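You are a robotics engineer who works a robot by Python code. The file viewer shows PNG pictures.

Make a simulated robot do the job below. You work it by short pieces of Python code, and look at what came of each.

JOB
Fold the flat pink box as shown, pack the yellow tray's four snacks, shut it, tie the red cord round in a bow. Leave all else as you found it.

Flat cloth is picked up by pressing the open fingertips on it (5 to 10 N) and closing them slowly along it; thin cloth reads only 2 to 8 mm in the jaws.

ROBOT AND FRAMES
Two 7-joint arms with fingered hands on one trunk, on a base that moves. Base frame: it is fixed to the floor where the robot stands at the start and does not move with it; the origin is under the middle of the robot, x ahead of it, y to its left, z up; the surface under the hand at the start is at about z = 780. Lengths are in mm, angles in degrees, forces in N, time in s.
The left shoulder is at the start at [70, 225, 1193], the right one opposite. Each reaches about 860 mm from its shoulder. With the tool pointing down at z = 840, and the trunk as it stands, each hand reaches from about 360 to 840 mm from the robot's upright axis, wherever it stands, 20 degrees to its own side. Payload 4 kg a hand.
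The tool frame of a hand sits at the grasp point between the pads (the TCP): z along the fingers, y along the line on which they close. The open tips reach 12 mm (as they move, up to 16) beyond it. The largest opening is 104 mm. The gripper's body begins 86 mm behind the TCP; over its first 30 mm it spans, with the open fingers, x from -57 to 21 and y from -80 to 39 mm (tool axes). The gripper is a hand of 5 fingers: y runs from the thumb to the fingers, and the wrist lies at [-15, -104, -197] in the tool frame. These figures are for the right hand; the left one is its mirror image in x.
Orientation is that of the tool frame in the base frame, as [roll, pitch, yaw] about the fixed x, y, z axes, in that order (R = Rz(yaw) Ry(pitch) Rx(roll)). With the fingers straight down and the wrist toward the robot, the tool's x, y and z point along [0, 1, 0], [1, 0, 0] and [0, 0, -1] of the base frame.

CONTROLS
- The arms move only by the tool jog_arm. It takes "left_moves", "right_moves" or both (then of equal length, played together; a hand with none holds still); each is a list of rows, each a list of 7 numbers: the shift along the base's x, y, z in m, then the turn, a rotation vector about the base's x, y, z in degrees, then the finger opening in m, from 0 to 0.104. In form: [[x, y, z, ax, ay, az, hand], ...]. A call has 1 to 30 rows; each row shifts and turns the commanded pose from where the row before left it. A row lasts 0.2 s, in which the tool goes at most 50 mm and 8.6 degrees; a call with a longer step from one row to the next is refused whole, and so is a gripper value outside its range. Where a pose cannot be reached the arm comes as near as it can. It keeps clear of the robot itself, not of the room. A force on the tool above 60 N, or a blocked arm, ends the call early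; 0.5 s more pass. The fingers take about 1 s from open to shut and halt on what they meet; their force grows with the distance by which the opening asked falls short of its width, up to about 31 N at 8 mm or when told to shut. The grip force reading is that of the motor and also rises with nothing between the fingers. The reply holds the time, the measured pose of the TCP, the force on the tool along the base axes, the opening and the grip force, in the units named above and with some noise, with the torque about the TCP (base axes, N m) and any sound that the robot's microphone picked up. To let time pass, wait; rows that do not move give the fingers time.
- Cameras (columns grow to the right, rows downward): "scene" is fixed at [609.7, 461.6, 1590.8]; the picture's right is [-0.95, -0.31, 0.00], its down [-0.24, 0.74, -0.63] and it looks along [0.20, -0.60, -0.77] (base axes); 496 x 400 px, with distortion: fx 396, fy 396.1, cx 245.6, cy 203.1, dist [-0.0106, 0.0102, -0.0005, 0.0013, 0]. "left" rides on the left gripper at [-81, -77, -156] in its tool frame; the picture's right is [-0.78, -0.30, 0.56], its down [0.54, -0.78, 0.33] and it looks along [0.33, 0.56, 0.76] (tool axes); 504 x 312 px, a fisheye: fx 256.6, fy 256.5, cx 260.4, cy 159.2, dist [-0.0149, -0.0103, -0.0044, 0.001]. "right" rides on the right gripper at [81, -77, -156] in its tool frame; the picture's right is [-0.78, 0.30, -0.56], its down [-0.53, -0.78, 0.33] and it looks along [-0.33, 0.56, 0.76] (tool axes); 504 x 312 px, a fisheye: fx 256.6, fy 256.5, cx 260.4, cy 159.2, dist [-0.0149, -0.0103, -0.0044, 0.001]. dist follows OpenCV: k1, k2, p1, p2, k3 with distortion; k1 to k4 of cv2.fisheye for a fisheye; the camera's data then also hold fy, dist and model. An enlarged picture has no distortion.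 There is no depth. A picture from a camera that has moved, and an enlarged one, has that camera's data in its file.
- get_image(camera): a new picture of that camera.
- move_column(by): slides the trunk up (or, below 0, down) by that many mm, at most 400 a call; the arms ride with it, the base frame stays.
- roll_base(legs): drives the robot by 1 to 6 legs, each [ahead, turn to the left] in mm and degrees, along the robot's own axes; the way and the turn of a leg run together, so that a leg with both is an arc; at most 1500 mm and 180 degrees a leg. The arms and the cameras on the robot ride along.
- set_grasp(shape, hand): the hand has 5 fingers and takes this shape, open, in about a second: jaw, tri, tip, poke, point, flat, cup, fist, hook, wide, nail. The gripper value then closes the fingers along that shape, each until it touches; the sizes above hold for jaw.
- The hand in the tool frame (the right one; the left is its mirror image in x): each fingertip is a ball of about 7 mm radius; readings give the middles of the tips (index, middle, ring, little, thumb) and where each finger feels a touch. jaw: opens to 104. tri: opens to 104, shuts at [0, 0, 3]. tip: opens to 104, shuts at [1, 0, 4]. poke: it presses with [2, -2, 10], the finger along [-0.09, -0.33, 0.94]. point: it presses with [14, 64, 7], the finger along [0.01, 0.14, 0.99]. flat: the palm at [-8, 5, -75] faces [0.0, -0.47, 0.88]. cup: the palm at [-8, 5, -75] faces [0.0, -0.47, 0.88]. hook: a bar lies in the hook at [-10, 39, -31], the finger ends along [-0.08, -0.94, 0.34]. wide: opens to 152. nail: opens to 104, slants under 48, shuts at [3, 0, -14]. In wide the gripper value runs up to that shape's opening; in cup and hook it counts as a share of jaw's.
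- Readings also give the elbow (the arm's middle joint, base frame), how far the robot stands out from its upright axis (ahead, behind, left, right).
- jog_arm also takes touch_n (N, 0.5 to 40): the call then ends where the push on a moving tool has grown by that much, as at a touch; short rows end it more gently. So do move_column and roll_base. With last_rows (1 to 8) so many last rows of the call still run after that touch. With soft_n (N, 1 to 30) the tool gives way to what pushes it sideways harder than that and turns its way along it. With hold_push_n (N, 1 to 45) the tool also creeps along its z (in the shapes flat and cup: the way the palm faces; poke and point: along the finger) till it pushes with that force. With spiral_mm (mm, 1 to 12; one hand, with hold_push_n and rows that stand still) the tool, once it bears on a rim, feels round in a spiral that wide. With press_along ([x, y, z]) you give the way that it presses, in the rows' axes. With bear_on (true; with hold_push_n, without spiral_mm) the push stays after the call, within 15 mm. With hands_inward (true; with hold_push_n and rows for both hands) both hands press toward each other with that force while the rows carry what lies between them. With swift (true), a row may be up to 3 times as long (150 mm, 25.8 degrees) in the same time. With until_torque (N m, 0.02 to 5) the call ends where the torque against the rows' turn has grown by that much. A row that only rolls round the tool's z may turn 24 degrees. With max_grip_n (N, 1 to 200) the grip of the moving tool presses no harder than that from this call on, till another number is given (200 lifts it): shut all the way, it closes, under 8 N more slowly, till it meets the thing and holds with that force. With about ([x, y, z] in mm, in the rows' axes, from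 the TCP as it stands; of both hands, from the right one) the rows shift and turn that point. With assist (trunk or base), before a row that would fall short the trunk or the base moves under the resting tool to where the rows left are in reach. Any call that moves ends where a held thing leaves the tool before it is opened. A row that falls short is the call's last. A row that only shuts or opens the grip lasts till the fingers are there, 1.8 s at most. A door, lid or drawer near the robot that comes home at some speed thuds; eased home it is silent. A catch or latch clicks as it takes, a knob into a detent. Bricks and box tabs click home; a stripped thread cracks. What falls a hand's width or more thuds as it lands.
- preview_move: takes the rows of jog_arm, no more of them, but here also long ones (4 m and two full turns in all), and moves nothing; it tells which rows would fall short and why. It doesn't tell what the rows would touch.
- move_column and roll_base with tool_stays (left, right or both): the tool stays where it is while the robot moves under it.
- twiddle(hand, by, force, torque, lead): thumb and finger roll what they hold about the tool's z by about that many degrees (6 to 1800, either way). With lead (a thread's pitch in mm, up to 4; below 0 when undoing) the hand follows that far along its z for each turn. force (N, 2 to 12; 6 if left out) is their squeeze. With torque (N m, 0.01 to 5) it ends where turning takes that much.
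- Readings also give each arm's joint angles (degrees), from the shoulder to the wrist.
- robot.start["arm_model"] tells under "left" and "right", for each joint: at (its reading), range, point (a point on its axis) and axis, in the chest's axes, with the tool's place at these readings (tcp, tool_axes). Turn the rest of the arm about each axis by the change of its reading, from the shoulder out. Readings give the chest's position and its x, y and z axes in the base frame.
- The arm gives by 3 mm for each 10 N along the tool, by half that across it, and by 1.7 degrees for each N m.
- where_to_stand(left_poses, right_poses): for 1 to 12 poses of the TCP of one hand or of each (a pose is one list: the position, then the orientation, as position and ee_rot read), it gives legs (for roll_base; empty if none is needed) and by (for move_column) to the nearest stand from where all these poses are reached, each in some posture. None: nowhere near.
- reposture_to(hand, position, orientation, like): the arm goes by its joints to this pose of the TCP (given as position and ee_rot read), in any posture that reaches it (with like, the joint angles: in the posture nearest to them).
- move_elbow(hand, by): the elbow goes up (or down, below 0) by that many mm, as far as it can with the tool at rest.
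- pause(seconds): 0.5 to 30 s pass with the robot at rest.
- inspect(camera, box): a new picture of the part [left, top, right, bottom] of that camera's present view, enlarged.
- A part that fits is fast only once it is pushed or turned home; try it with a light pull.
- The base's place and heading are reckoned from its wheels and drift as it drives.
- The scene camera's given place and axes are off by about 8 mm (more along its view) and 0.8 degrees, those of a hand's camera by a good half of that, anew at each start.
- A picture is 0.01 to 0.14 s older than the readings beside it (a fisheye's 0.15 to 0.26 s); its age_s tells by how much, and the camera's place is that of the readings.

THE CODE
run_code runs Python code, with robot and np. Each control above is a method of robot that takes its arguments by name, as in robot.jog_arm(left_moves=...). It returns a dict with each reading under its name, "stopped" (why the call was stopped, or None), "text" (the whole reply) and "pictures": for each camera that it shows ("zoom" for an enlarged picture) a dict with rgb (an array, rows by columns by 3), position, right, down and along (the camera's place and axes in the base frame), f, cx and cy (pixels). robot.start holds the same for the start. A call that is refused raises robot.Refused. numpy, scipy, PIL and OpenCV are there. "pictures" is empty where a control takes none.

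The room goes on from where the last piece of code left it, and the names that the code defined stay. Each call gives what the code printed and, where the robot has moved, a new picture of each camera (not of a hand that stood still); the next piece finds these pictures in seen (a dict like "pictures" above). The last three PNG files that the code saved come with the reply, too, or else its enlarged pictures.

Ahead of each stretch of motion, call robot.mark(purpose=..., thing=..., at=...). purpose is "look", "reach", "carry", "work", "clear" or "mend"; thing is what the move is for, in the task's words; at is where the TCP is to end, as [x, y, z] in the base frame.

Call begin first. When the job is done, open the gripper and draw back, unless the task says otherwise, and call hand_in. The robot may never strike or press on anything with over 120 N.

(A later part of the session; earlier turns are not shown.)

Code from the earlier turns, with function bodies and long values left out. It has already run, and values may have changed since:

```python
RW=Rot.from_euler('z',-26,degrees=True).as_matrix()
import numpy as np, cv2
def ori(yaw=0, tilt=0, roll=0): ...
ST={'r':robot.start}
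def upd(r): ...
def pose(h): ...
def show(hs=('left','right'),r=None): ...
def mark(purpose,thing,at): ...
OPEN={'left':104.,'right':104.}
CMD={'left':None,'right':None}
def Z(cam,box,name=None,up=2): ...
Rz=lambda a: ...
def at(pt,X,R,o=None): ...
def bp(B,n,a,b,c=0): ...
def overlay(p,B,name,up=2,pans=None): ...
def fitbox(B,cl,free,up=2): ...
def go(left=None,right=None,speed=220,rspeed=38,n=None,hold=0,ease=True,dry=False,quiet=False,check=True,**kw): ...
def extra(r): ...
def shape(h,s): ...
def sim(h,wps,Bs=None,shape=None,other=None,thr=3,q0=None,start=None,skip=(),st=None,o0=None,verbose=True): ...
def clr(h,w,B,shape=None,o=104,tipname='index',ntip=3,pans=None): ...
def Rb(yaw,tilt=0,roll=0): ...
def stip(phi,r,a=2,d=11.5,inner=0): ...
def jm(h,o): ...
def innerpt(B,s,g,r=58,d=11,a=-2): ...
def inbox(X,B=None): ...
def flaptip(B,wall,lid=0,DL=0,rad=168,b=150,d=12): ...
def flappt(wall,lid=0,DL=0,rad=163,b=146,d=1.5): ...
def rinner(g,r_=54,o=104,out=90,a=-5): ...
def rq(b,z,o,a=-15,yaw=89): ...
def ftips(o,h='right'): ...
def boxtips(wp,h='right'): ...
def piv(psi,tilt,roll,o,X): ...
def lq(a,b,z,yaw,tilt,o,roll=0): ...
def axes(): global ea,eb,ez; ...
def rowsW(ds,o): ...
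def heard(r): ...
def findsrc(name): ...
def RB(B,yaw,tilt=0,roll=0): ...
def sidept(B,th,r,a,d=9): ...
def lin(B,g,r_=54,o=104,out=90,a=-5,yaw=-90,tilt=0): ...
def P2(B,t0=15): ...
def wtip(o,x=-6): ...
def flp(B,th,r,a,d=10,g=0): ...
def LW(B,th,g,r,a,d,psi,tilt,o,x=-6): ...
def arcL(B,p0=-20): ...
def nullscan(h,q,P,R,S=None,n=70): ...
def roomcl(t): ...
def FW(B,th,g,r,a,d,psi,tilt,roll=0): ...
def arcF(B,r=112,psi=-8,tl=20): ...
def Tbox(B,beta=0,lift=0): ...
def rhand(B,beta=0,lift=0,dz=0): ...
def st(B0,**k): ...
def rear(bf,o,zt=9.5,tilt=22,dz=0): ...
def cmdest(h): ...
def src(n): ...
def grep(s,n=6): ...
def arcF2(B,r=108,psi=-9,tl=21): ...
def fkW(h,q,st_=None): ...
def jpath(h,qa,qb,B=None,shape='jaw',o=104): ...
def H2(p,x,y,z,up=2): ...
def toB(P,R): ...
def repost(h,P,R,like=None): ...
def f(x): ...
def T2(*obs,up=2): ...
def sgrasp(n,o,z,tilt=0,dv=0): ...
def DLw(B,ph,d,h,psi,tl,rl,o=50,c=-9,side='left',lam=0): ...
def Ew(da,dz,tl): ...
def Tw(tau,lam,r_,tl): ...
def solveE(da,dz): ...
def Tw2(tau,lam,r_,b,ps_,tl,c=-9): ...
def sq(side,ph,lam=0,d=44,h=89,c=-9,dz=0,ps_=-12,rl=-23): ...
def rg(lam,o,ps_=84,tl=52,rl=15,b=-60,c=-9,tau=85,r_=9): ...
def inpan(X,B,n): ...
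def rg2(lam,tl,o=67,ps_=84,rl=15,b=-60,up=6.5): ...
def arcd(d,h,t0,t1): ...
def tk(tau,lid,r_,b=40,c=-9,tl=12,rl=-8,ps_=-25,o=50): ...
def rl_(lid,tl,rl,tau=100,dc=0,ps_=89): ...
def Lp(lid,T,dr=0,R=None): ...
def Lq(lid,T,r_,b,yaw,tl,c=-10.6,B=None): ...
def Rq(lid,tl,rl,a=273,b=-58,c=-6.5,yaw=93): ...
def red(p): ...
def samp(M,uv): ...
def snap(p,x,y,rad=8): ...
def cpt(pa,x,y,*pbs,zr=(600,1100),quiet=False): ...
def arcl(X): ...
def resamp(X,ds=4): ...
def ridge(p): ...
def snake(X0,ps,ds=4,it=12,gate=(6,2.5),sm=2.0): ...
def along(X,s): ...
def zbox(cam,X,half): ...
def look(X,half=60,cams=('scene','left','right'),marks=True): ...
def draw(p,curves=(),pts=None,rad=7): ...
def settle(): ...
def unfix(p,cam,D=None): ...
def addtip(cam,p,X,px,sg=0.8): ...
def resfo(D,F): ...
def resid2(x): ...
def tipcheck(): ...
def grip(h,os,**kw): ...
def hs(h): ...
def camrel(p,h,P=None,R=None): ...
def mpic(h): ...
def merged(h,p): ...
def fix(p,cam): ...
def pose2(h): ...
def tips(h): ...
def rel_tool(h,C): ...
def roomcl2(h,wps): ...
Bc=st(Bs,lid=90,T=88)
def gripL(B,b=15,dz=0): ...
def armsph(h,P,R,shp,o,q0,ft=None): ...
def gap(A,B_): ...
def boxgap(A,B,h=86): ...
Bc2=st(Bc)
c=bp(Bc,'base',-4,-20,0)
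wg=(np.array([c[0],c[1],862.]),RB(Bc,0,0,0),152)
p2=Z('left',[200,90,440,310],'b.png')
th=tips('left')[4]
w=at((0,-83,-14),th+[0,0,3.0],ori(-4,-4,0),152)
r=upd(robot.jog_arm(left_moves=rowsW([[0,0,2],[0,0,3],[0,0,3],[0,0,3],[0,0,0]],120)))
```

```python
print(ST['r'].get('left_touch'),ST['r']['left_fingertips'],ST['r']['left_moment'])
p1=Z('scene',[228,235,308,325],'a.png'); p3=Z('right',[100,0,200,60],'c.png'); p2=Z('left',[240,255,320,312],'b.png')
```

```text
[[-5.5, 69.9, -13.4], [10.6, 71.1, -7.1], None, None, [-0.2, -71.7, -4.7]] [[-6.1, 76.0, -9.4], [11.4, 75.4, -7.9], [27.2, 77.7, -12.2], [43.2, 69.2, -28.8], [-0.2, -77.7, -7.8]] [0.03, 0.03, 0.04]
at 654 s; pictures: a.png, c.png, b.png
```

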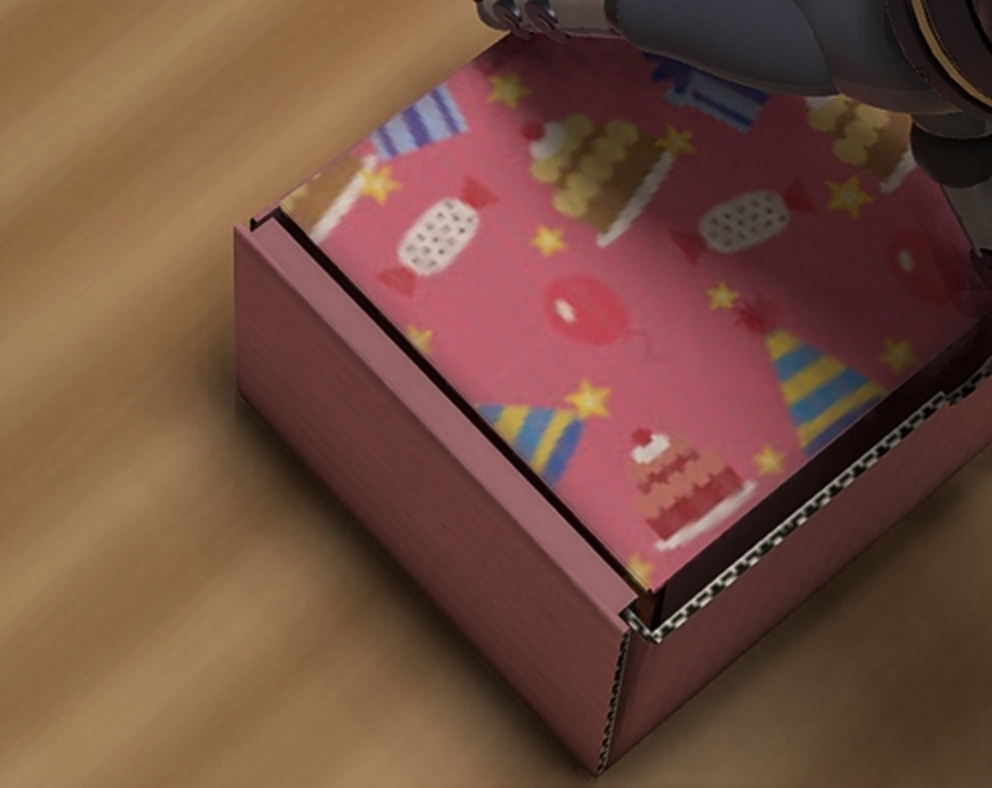

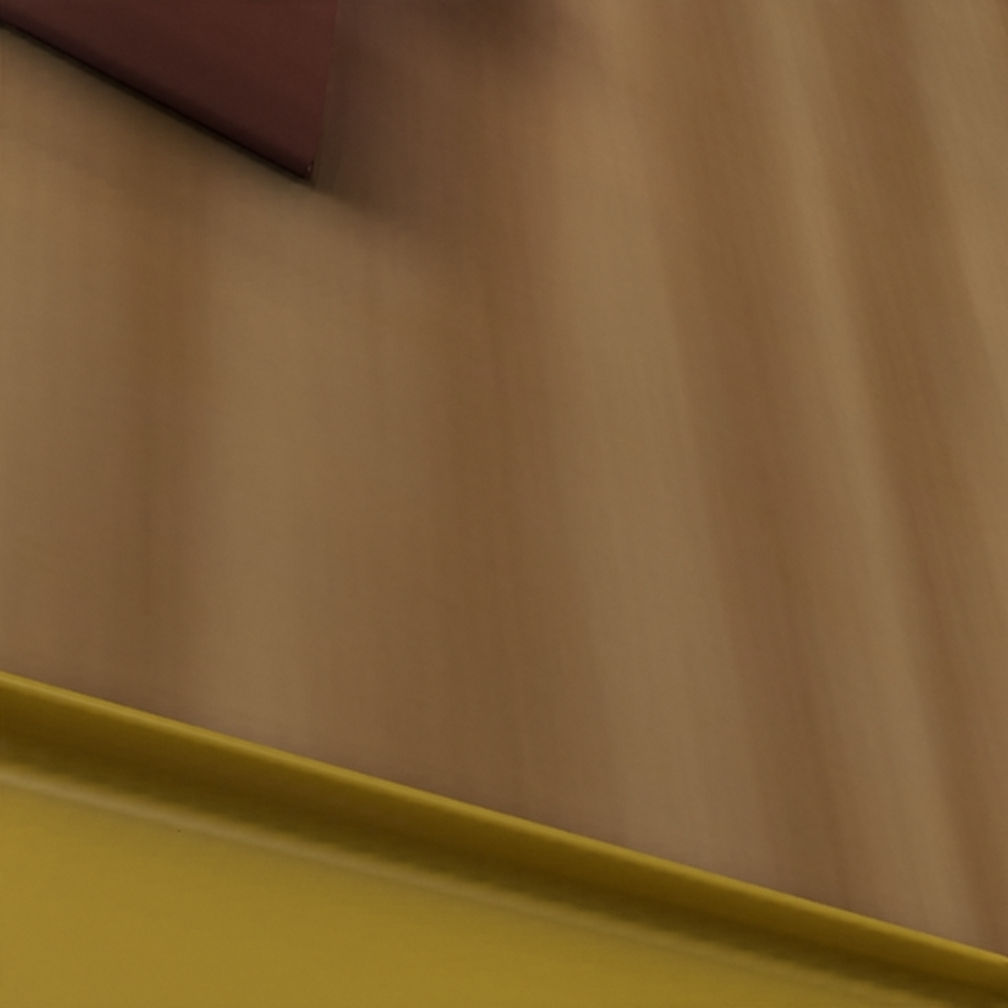

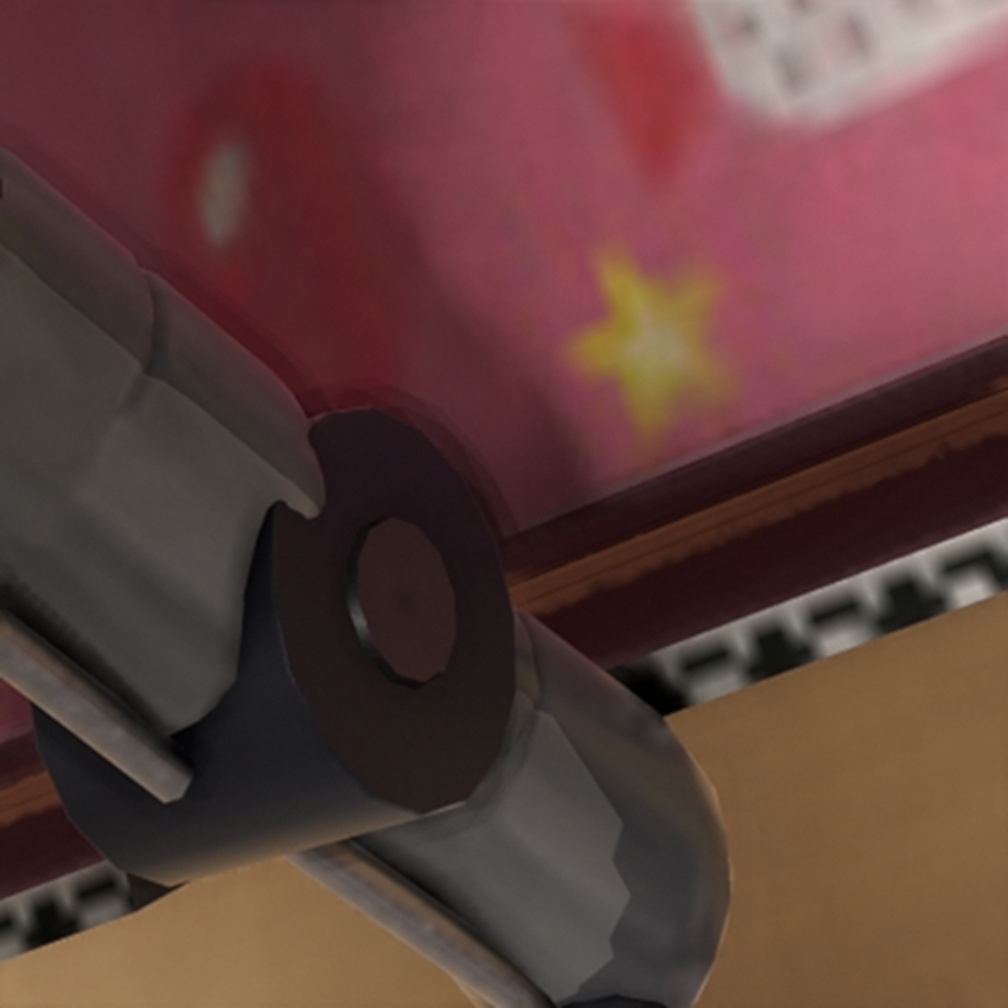

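```python
mark('mend','pink box',[575,135,847])
r=upd(robot.jog_arm(left_moves=rowsW([[0,0,0],[0,0,-3],[0,0,-3],[0,0,-1.5]],149))); grip('left',[140,130,120,120],max_grip_n=9); CMD['left']=None
Bc=st(Bc,x=Bc['x']-5); PL,RL=pose('left'); pt=RL.T@(bp(Bc,'base',0,0,0)-PL)
Rn=Rz(4.4)@RL if Rz(1).shape==(3,3) else None
wn=at(pt,(582,157,783),Rn,120); print(np.round(wn[0]))
sim('left',[wn],None,other=(*pose('right'),0,'tip'))
mark('carry','pink box',wn[0])
r=go(left=[wn],speed=80); settle(); print(ST['r'].get('left_touch'))
p1=Z('scene',[260,165,410,295],'a.png'); p2=Z('left',[170,50,440,310],'b.png'); p3=Z('right',[30,0,250,160],'c.png')
```

```text
>>  left_touch: [[-6.7, 68.9, -21.4], -, [28.6, 70.4, -15.0], -, [-0.2, -70.8, -12.0]] | Lmean [-0.96  0.3   2.34] | Rmean [ 0.17 -0.04 -0.15]
left w 145.2 g 5.2 [ -6.1  77.  -10. ] [ -0.1 -79.6 -11.5] d 156.7 [[-7.5, 69.5, -20.5], None, [28.0, 69.7, -15.3], None, [0.5, -71.1, -10.5]]
[579. 136. 849.]
  0 [579 136 849] q [ 29   2 -45 103   5 -94  33] el [269 317 912]  
  >>  left_touch: [[-7.1, 68.7, -20.4], -, [28.3, 70.1, -15.1], -, [0.8, -71.8, -10.5]]
L [579.2 135.7 848.5] ytr [ 0.1 -4.1  0.2] F [-0.3  1.2  2.7] w 144.9 g 5.1 el [280 344 921] q [ 33   6 -50 103  10 -93  38]
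[[-7.6, 69.1, -21.3], None, [27.7, 69.5, -14.9], None, [0.4, -71.8, -11.2]]
at 660 s; pictures: scene, left, a.png, b.png, c.png
```

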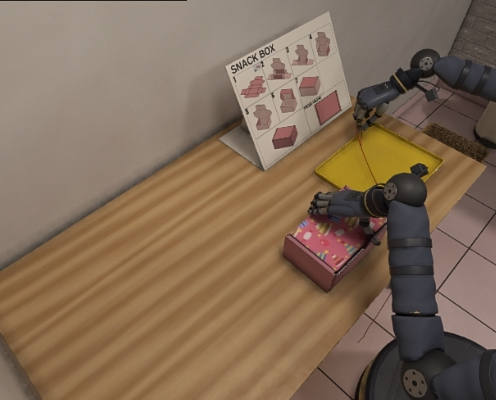

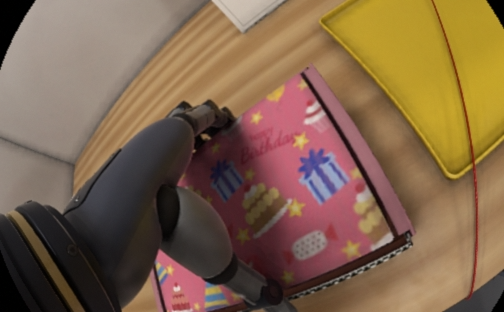

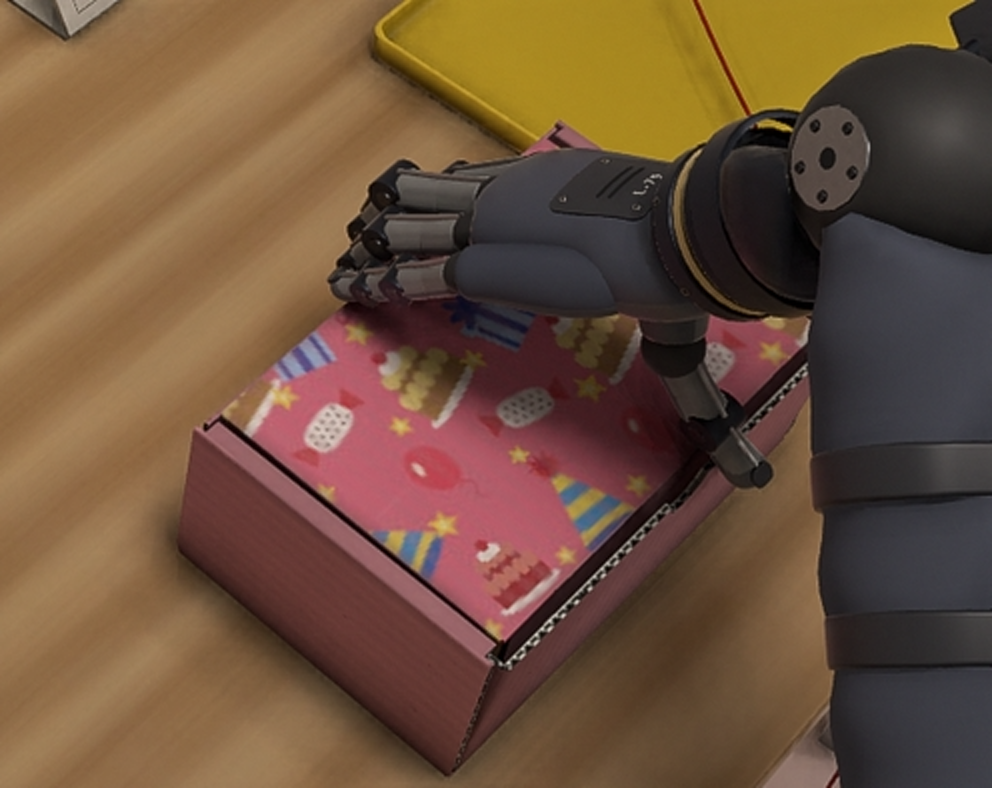

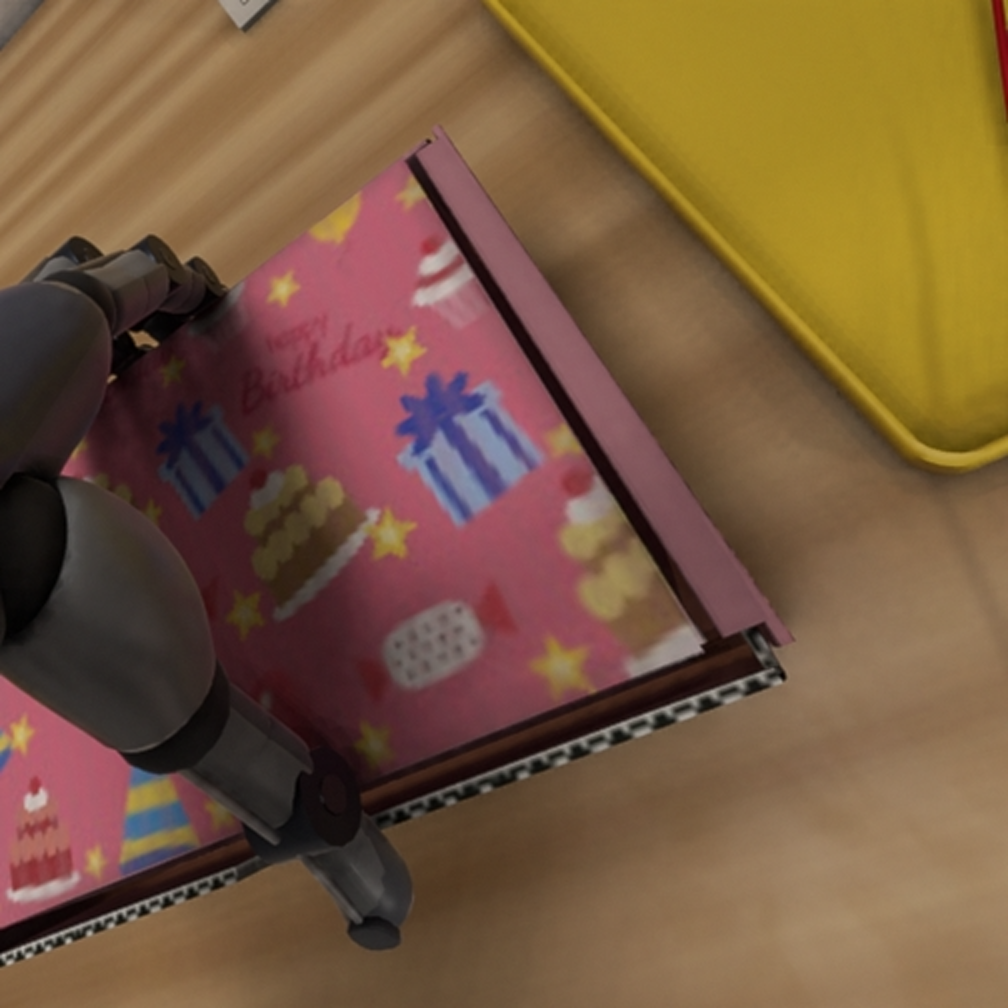

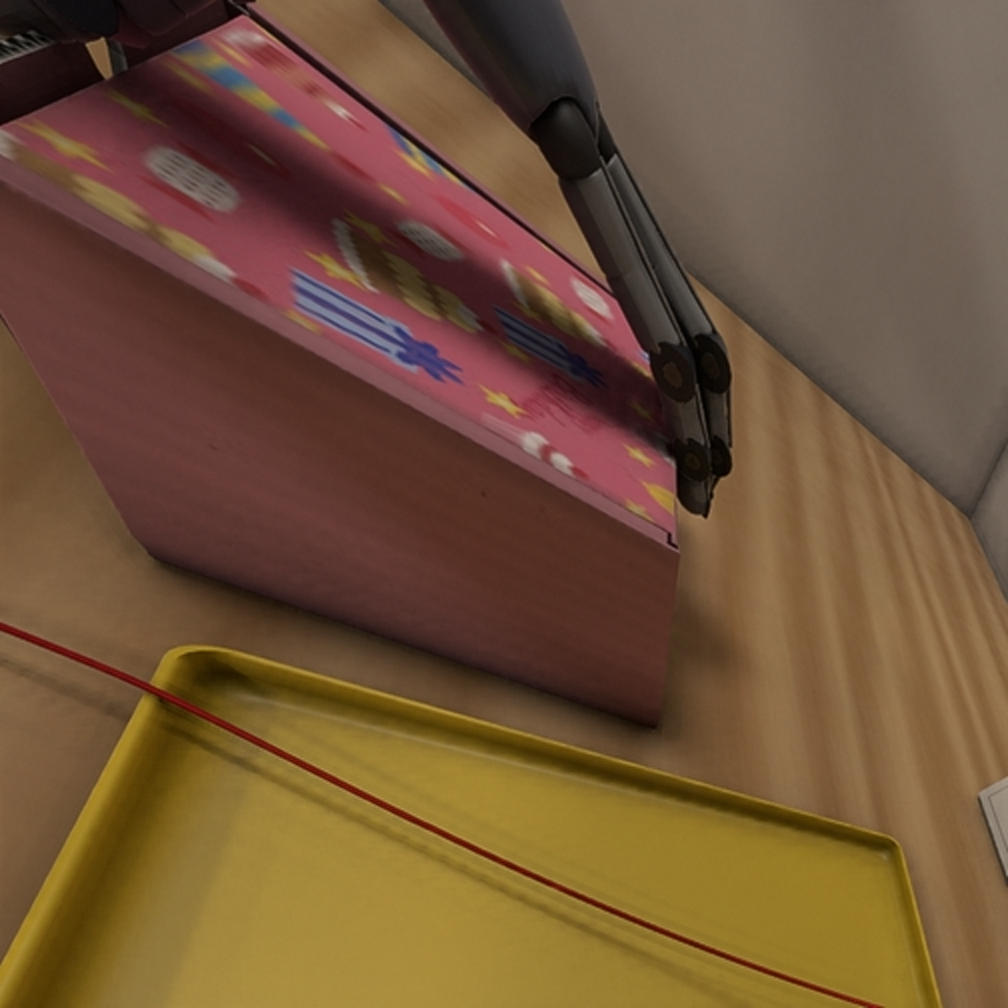

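```python
Bc=st(Bc,x=582,y=157,yaw=0)
fitbox(Bc,[(p1,(449,775),'base',(-67.5,108)),(p1,(179,548),'base',(67.5,108)),(p3,(150,553),'base',(-67.5,-108)),(p3,(657,726),'base',(67.5,-108)),(p2,(783,678),'F',(-150.5,-105.3))],['x','y','yaw'])
print([np.round(H2(p1,*q,866),1) for q in[(193,431),(490,665),(222,421),(500,645)]],[np.round(inbox(H2(p2,*q,866),Bc),1) for q in[(795,638),(707,643),(440,127)]])
IPL=np.array([-13.2,60.4,1.8]); Rp=ori(-80,28,0)
Xc=bp(Bc,'base',0,103,0); Xc[2]=866+7
PL,RL=pose('left')
wa=(PL+[0,0,40],RL,152); wb=(np.array([575,280,915.]),ori(-50,18,0),152); wc=at(IPL,Xc+[0,0,8],Rp,104)
sim('left',[wa,wb],Bc); sim('left',[wc],Bc,shape='tip',start=wb[:2]); print(np.round(wc[0]))
mark('reach','pink box, left end wall',wc[0])
r=upd(robot.jog_arm(left_moves=rowsW([[0,0,0],[0,0,3]],152))); OPEN['left']=152; CMD['left']=None
r=go(left=[wa,wb],speed=150,quiet=True); shape('left','point'); r=go(left=[wc],speed=120); settle(); print(inbox(tips('left'),Bc))
p1=Z('scene',[270,200,370,300],'a.png')
```

```text
{'x': 582.1, 'y': 157.3, 'yaw': -0.0} res [1.9 1.3 2.  2.7 2.5]
[array([649.5, 268.6, 866. ]), array([514.3, 267.4, 866. ]), array([645.1, 257.6, 866. ]), array([516.6, 258.8, 866. ])] [array([ -68.5, -110.5,   83. ]), array([-64.6, -98.8,  83. ]), array([  65.7, -110.6,   83. ])]
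  0 [579 136 888] q [ 36   4 -48 106  12 -99  38] el [297 337 935]  thumb-F 1, index-B -7, middle-B -7, ring-B -7, index-lid -6, middle-lid -5, ring-lid -5
  1 [575 280 915] q [ 31  36 -29 104  76 -64 -32] el [201 493 968]  
  0 [586 316 854] q [ 41  29 -32  65 106 -85 -85] el [259 471 982]  index-TL 1
[586. 316. 854.]
left point 0.1 [[-14.0, 64.0, -1.0], [10.5, -7.9, -52.4], [25.2, -10.1, -59.3], [37.7, -10.2, -59.8], [-18.8, 34.3, -27.0]]
L [585.9 315.7 855.4] ytr [-79.7  27.9  -0.4] F [ 0.1 -0.5 -0.1] w 96.0 g 0.1 el [261 473 987] q [ 42  30 -34  65 107 -84 -84]
[[ -0.8 101.7 100.2]
 [  7.8 192.6 119.7]
 [ 21.3 198.4 121.7]
 [ 33.2 203.2 126.2]
 [ -9.2 140.7 110.2]]
at 668 s; pictures: scene, left, a.png
```

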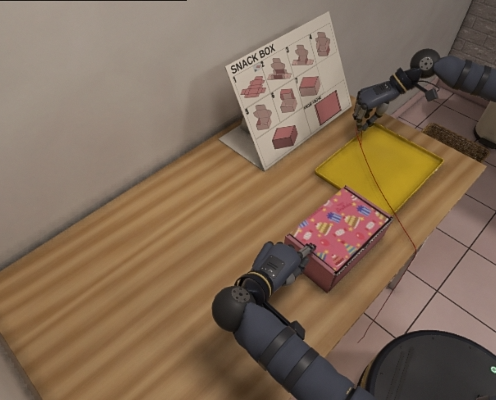

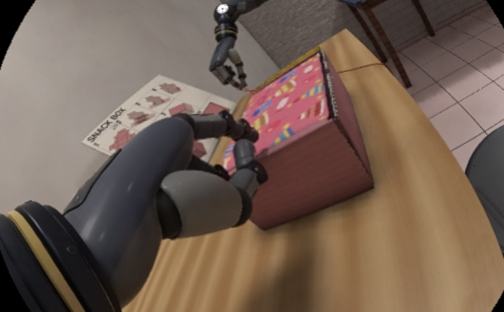

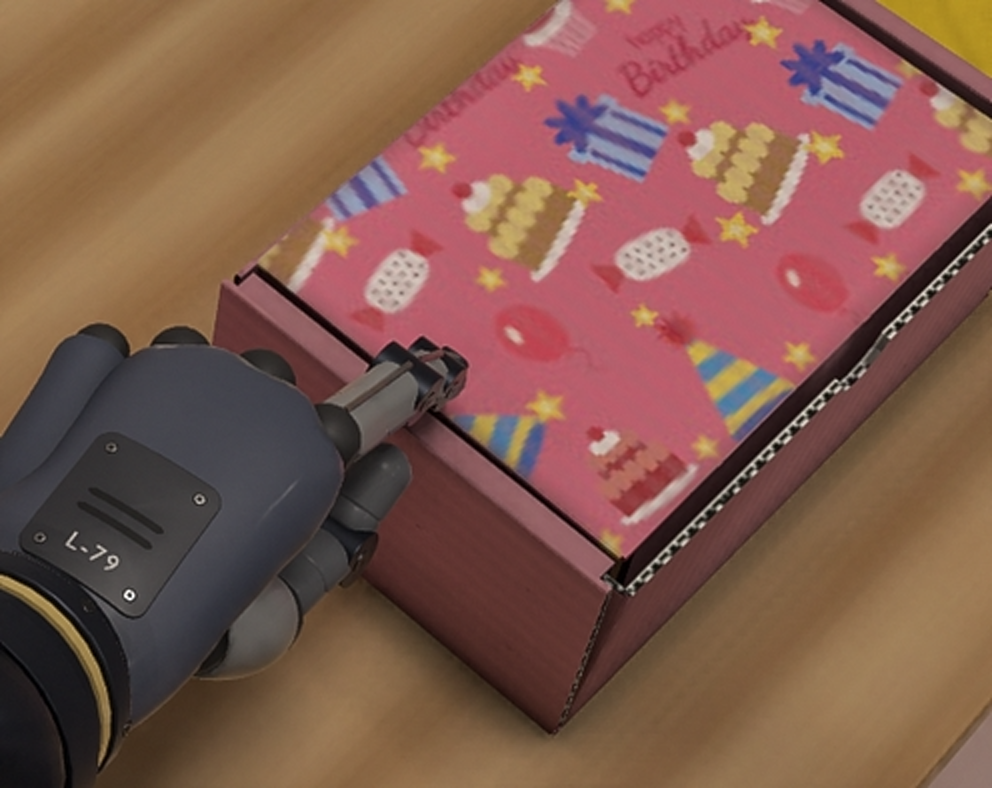

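```python
mark('work','pink box, tip it up',pose('left')[0]+[0,20,-10])
r=upd(robot.jog_arm(left_moves=rowsW([[0,4.5,-3],[0,0,-2.5],[0,0,-2],[0,0,-2],[0,0,-2],[0,0,-1.5],[0,0,-1.5],[0,0,-1.5],[0,0,-1.5],[0,0,-1.5]],104),touch_n=6)); extra(r); settle(); print(inbox(tips('left'),Bc)[0],ST['r']['left_mean force'],ST['r'].get('left_touch')); CMD['left']=None
```

```text
>>  left_touch: [[-14.4, 63.5, 2.6], -, -, -, -]
[  0.2 104.6  88.4] [0.91, 0.54, 5.56] [[-14.0, 61.7, 4.8], None, None, None, None]
at 671 s; pictures: scene, left
```

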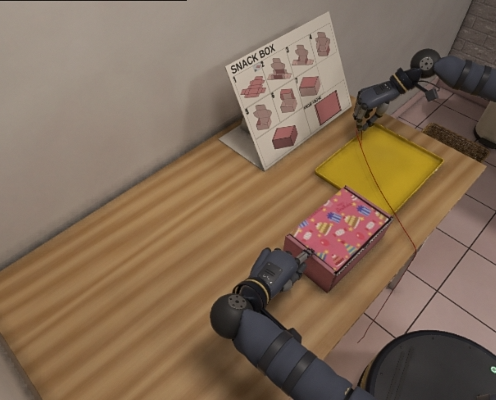

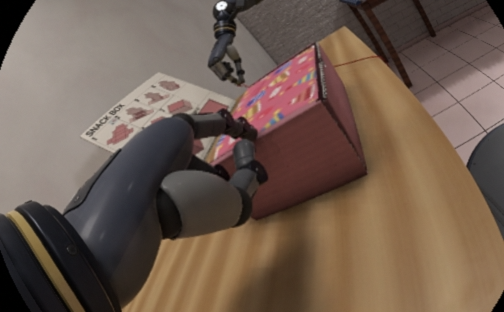

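```python
r=upd(robot.jog_arm(left_moves=rowsW([[0,0,-1.2],[0,1.5,0],[0,2.5,0],[0,3,0],[0,3,0],[0,3,-0.2],[0,2.5,-0.2],[0,1.5,-0.2]],104))); extra(r); settle(); print(inbox(tips('left'),Bc)[0],RW.T@ST['r']['left_mean force'],ST['r'].get('left_touch'))
p3=Z('right',[30,0,250,160],'c.png'); p1=Z('scene',[270,165,410,300],'a.png')
```

```text
>>  left_touch: [[-13.9, 60.4, 4.6], -, -, -, -]
[  0.3 121.3  86.4] [-4.47191848e-02  4.41035054e-04  8.87000000e+00] [[-14.4, 60.5, 4.5], None, None, None, None]
at 674 s; pictures: scene, left, c.png, a.png
```

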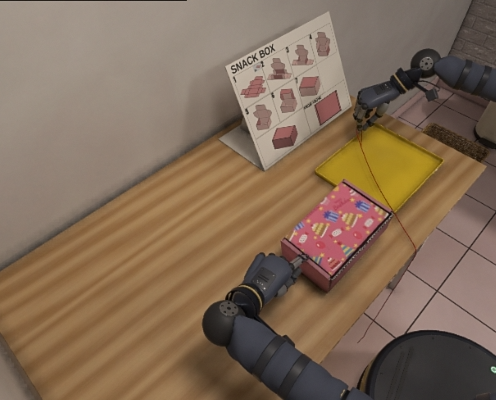

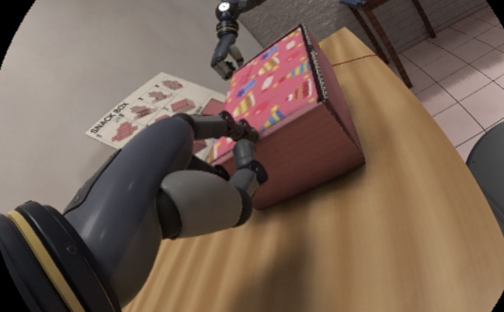

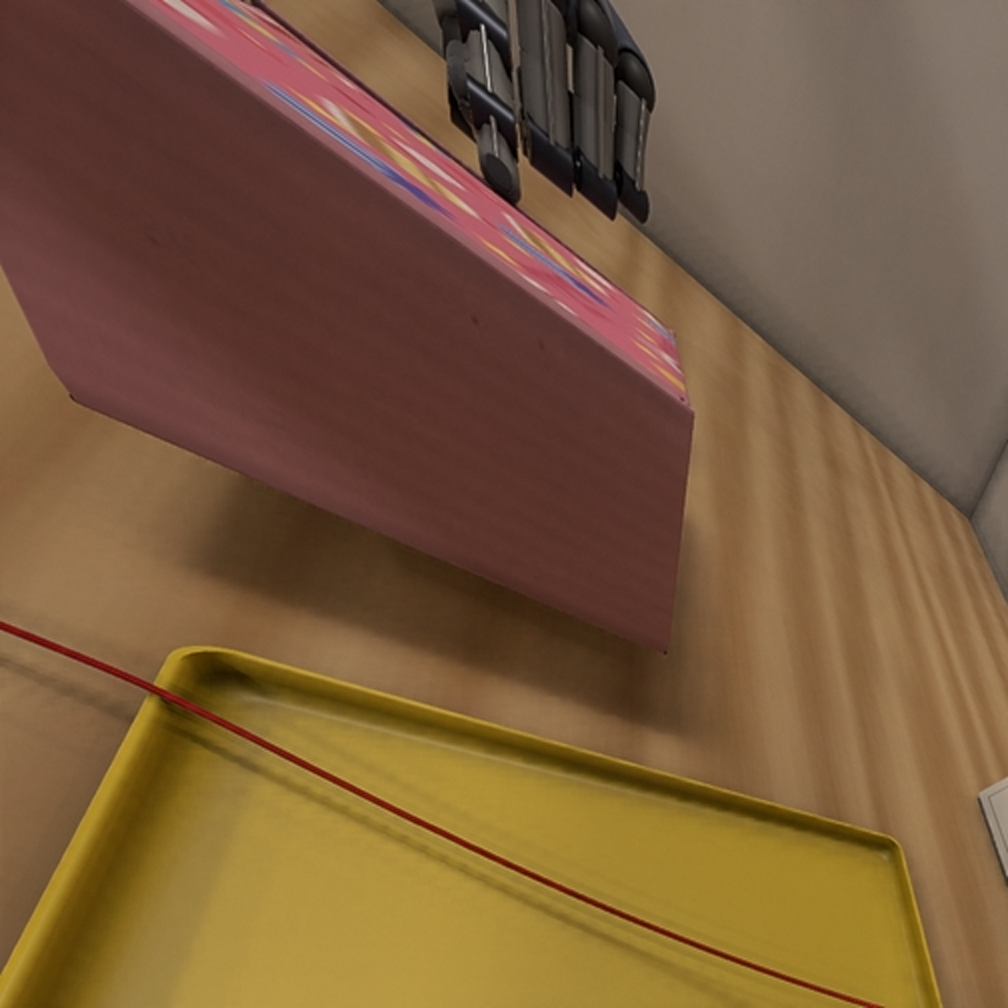

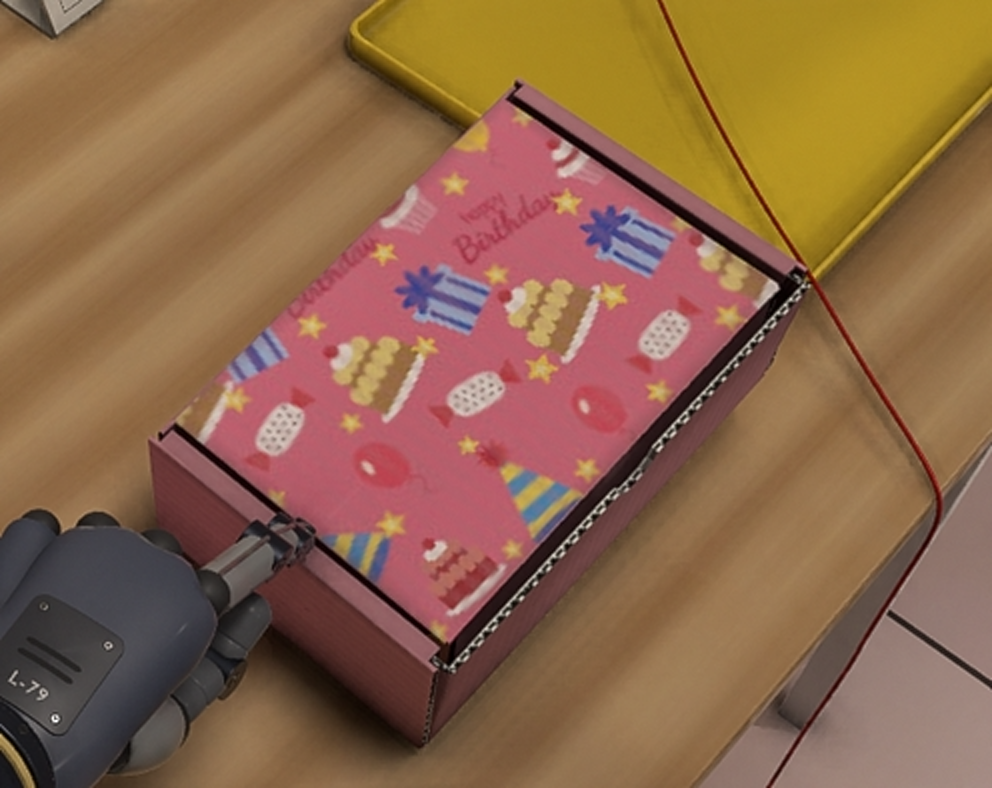

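```python
rw=[(np.array([775,-20,850.]),ori(58,8,12),0),(np.array([772,70,822.]),ori(60,8,18),0),(np.array([760,190,815.]),ori(60,8,18),0)]
sim('right',rw,None)
for w in rw:
    A=armsph('right',w[0],w[1],'tip',0,ST['r']['right_joint angles']); print(boxgap(A,Bc,125))
mark('carry','red cord under the box',rw[-1][0])
r=go(right=rw,speed=110); settle(); hs('right'); print(ST['r']['left_mean force'])
p3=Z('right',[40,20,330,260],'c.png'); p1=Z('scene',[250,165,430,310],'a.png')
```

```text
0 [775 -20 850] q [ 43  34 -31  67  79 -64 -34] el [ 464 -279 1002]  little-sheet 27, palm-sheet 28
  1 [772  70 822] q [ 48  22 -34  54  78 -63 -35] el [ 485 -207  999]  little-sheet 23, palm-sheet 24, ring-sheet 32
  2 [760 190 815] q [ 53   8 -39  43  72 -55 -31] el [ 493 -123 1010]  ring-sheet 34, little-sheet 25, palm-sheet 25
(130, 'index')
(86, 'cam')
(54, 'fore')
  >>  left_touch: [[-14.1, 62.1, 5.0], -, -, -, -]
R [761.9 190.8 815.4] ytr [59.9  8.2 17.9] F [-0.7  0.5  0.5] w 5.8 g 4.1 el [ 494 -122 1010] q [ 53   8 -37  43  71 -56 -31]
right w 5.8 g 4.1 [1.9 6.2 2.6] [ 0.1 -7.4  2.7] d 13.7
[-0.35, -0.26, 8.93]
at 680 s; pictures: scene, right, left, c.png, a.png
```

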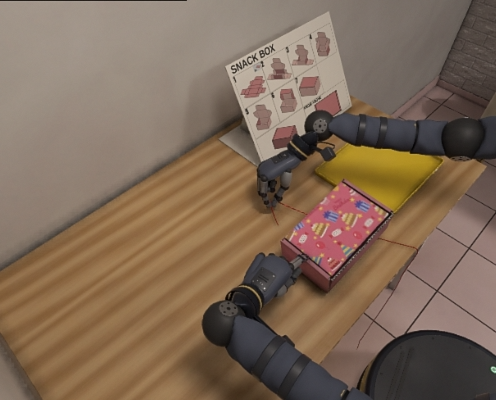

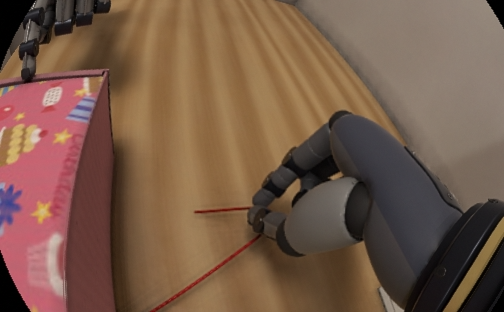

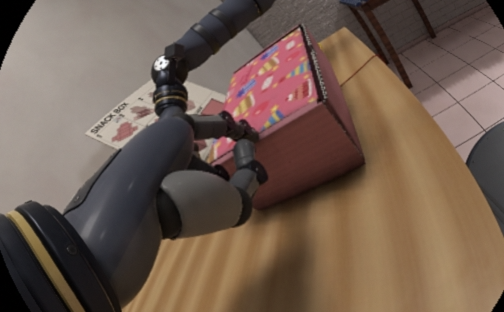

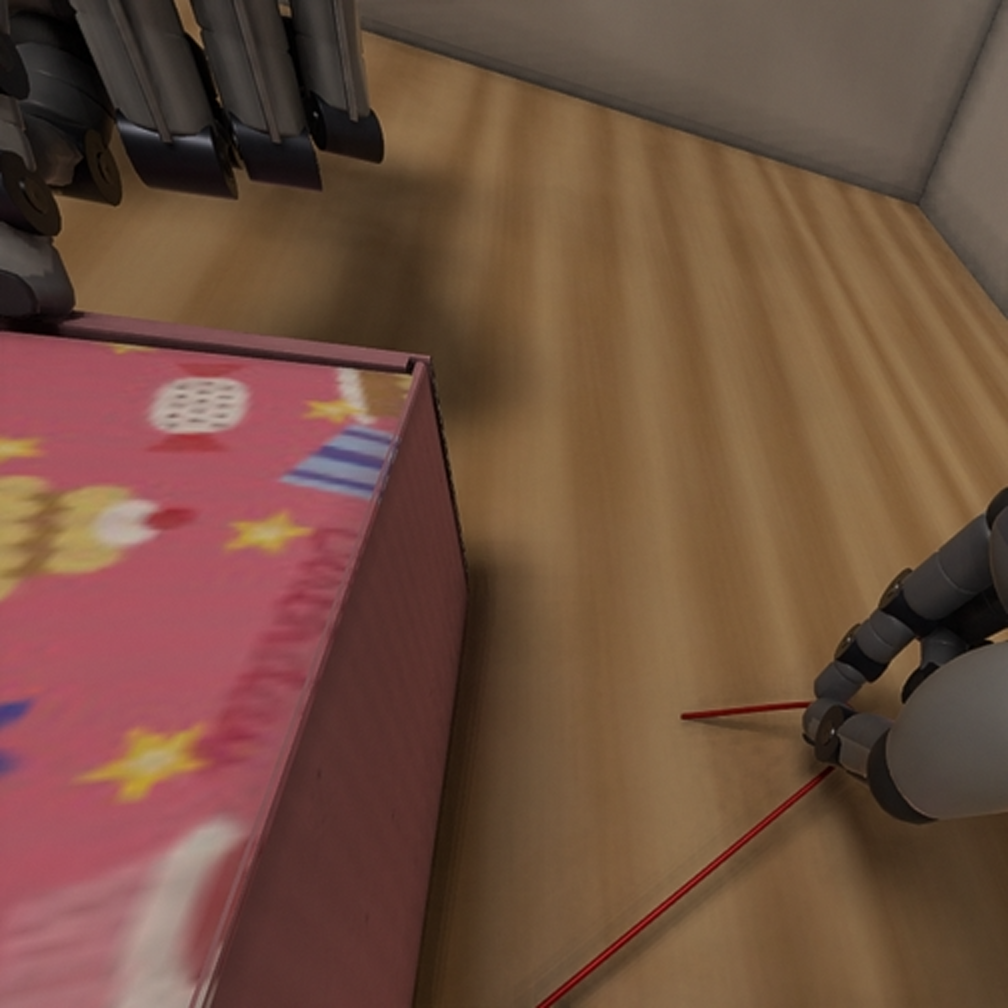

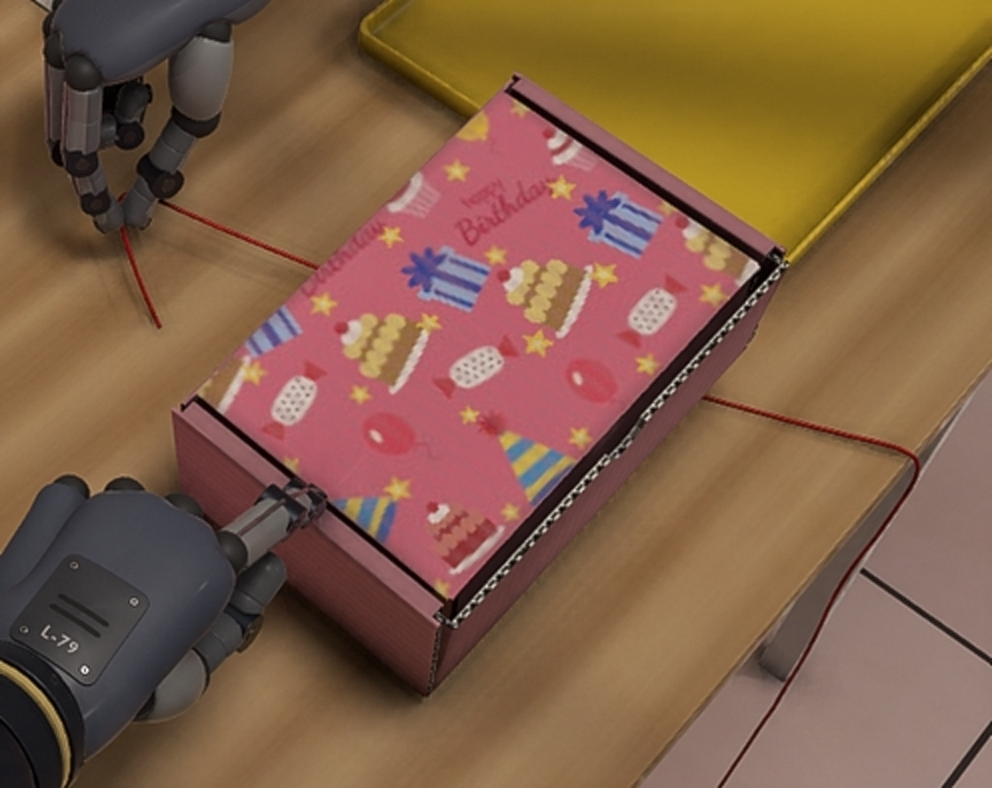

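```python
mark('work','pink box, ease it down',pose('left')[0]+[0,-9,0])
r=upd(robot.jog_arm(left_moves=rowsW([[0,-1.5,0.2],[0,-2.5,0.2],[0,-2.5,0.2],[0,-2,0]],104))); CMD['left']=None
rw=[(np.array([752,215,900.]),ori(60,14,15),0),(np.array([735,235,1060.]),ori(60,28,10),0)]
sim('right',rw+[(np.array([735,215,1200.]),ori(60,45,5),0)],None)
mark('carry','red cord, draw it through',rw[-1][0])
r=go(right=rw,speed=120); settle(); hs('right'); print(ST['r']['left_mean force'],inbox(tips('left'),Bc)[0])
p3=Z('right',[40,60,330,310],'c.png'); p1=Z('scene',[240,150,430,310],'a.png')
```

```text
0 [752 215 900] q [ 52  11 -38  63  64 -57 -16] el [ 493 -141 1006]  
  1 [ 735  235 1060] q [ 56  14 -35  84  55 -58   1] el [ 506 -154 1026]  
  2 [ 735  215 1200] q [ 60  16 -29  94  53 -54   4] el [ 519 -164 1048]  
  >>  left_touch: [[-14.5, 60.4, 3.9], -, -, -, -]
R [ 733.7  235.6 1059.8] ytr [60.3 28.  10.1] F [ 0.  -0.1  0.3] w 5.8 g 4.3 el [ 510 -160 1027] q [ 57  15 -37  84  56 -57   2]
right w 5.8 g 4.5 [1.9 6.2 2.6] [ 0.1 -7.4  2.7] d 13.7
[0.08, -1.11, 9.39] [1.000e-01 1.145e+02 8.760e+01]
at 685 s; pictures: scene, right, left, c.png, a.png
```

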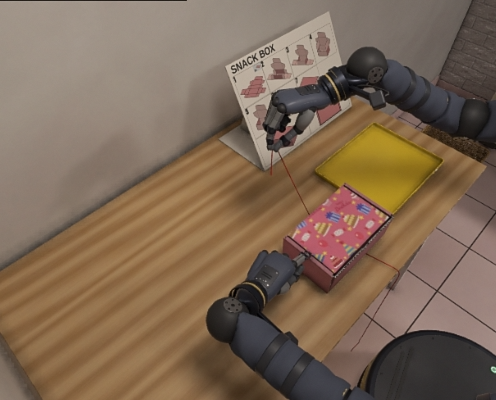

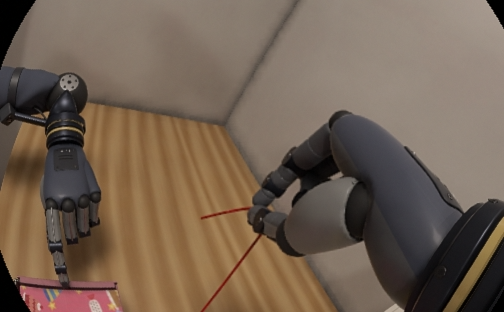

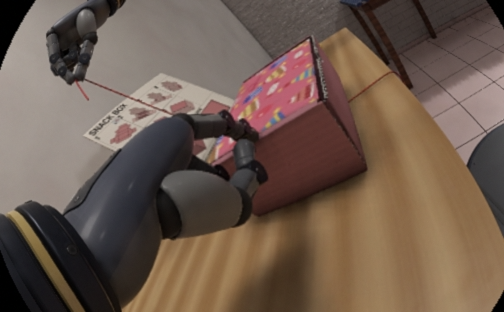

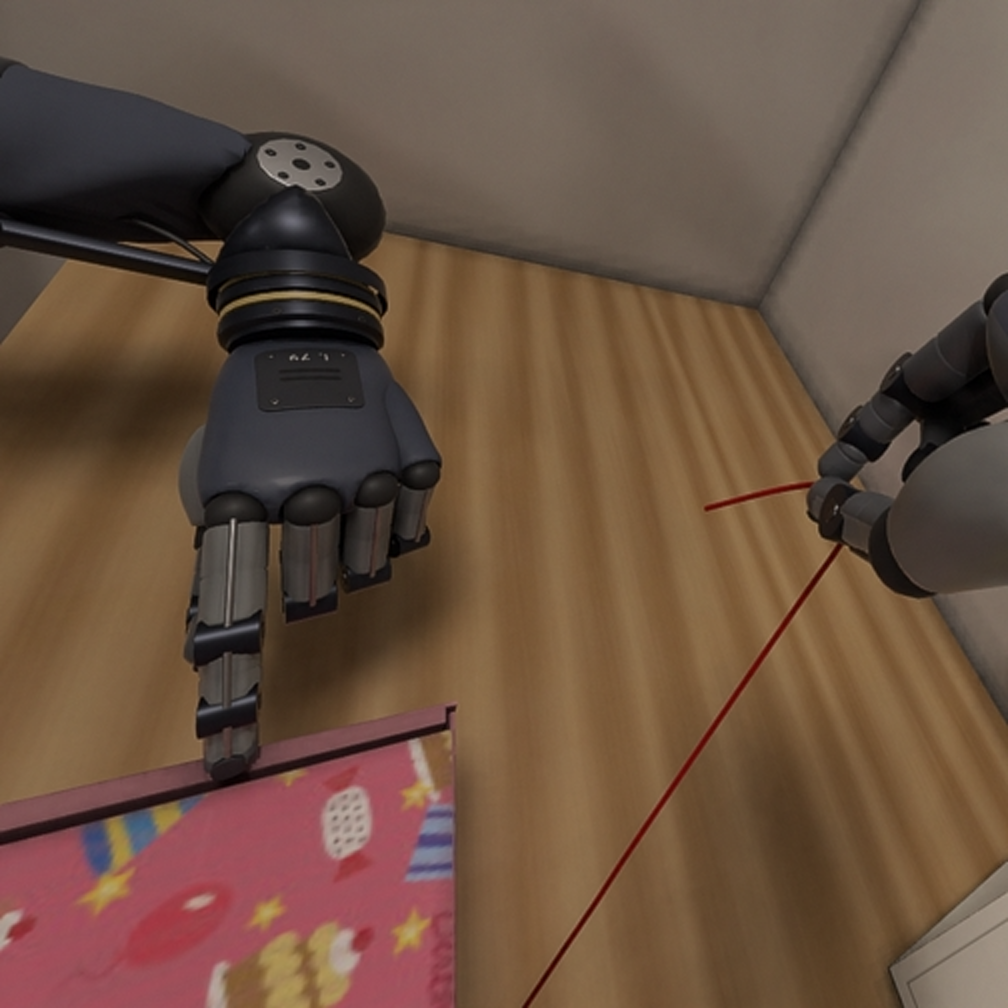

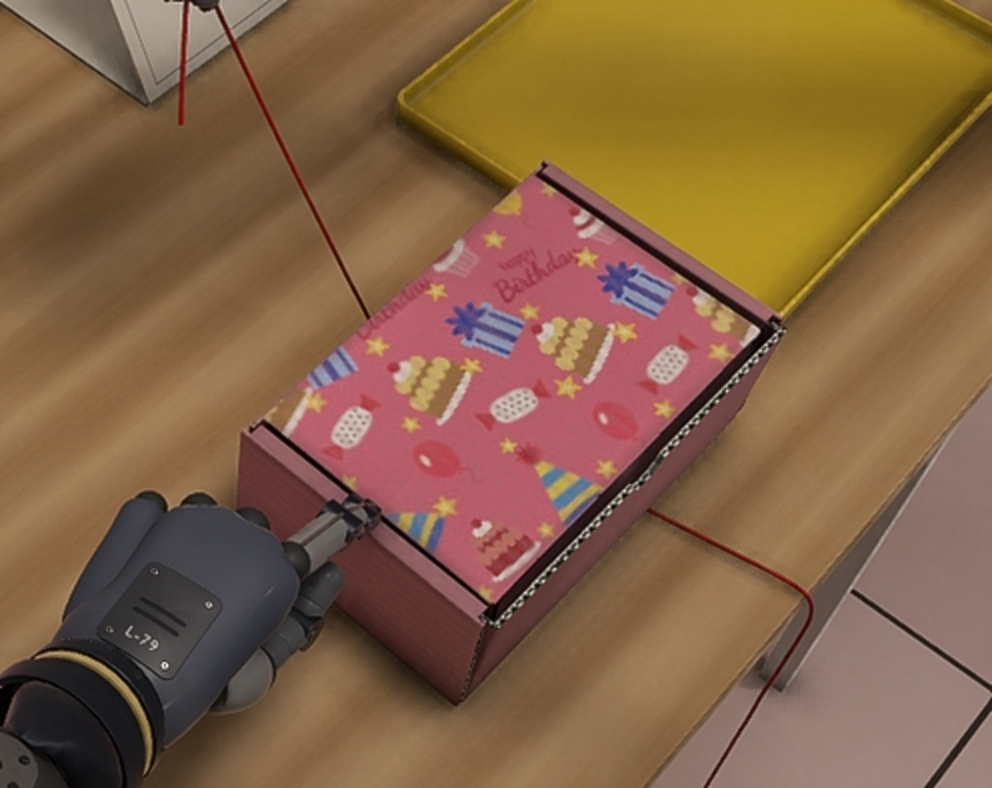

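```python
print(H2(p1,650,511,782),H2(p1,795,584,783))
p2=Z('left',[40,20,260,150],'b.png')
print(T2((p1,368,316),(p3,525,1000)))
for xy in[(360,298),(300,175),(235,40)]: cpt(p1,*xy,p3)
pq=Z('scene',[330,255,420,375],'a.png')
```

```text
[513.24612553 118.96687104 782.        ] [441.72512984 104.05535139 783.        ]
(array([670.52079746, 165.0279535 , 838.77962646]), [np.float64(7.251250729155686), np.float64(7.251250729155602)])
(360, 298) []
(300, 175) [(700.2, 189.2, 931.7)]
(235, 40) [(703.8, 240.2, 1046.6), (725.3, 212.7, 1012.6)]
at 685 s; pictures: b.png, a.png
```

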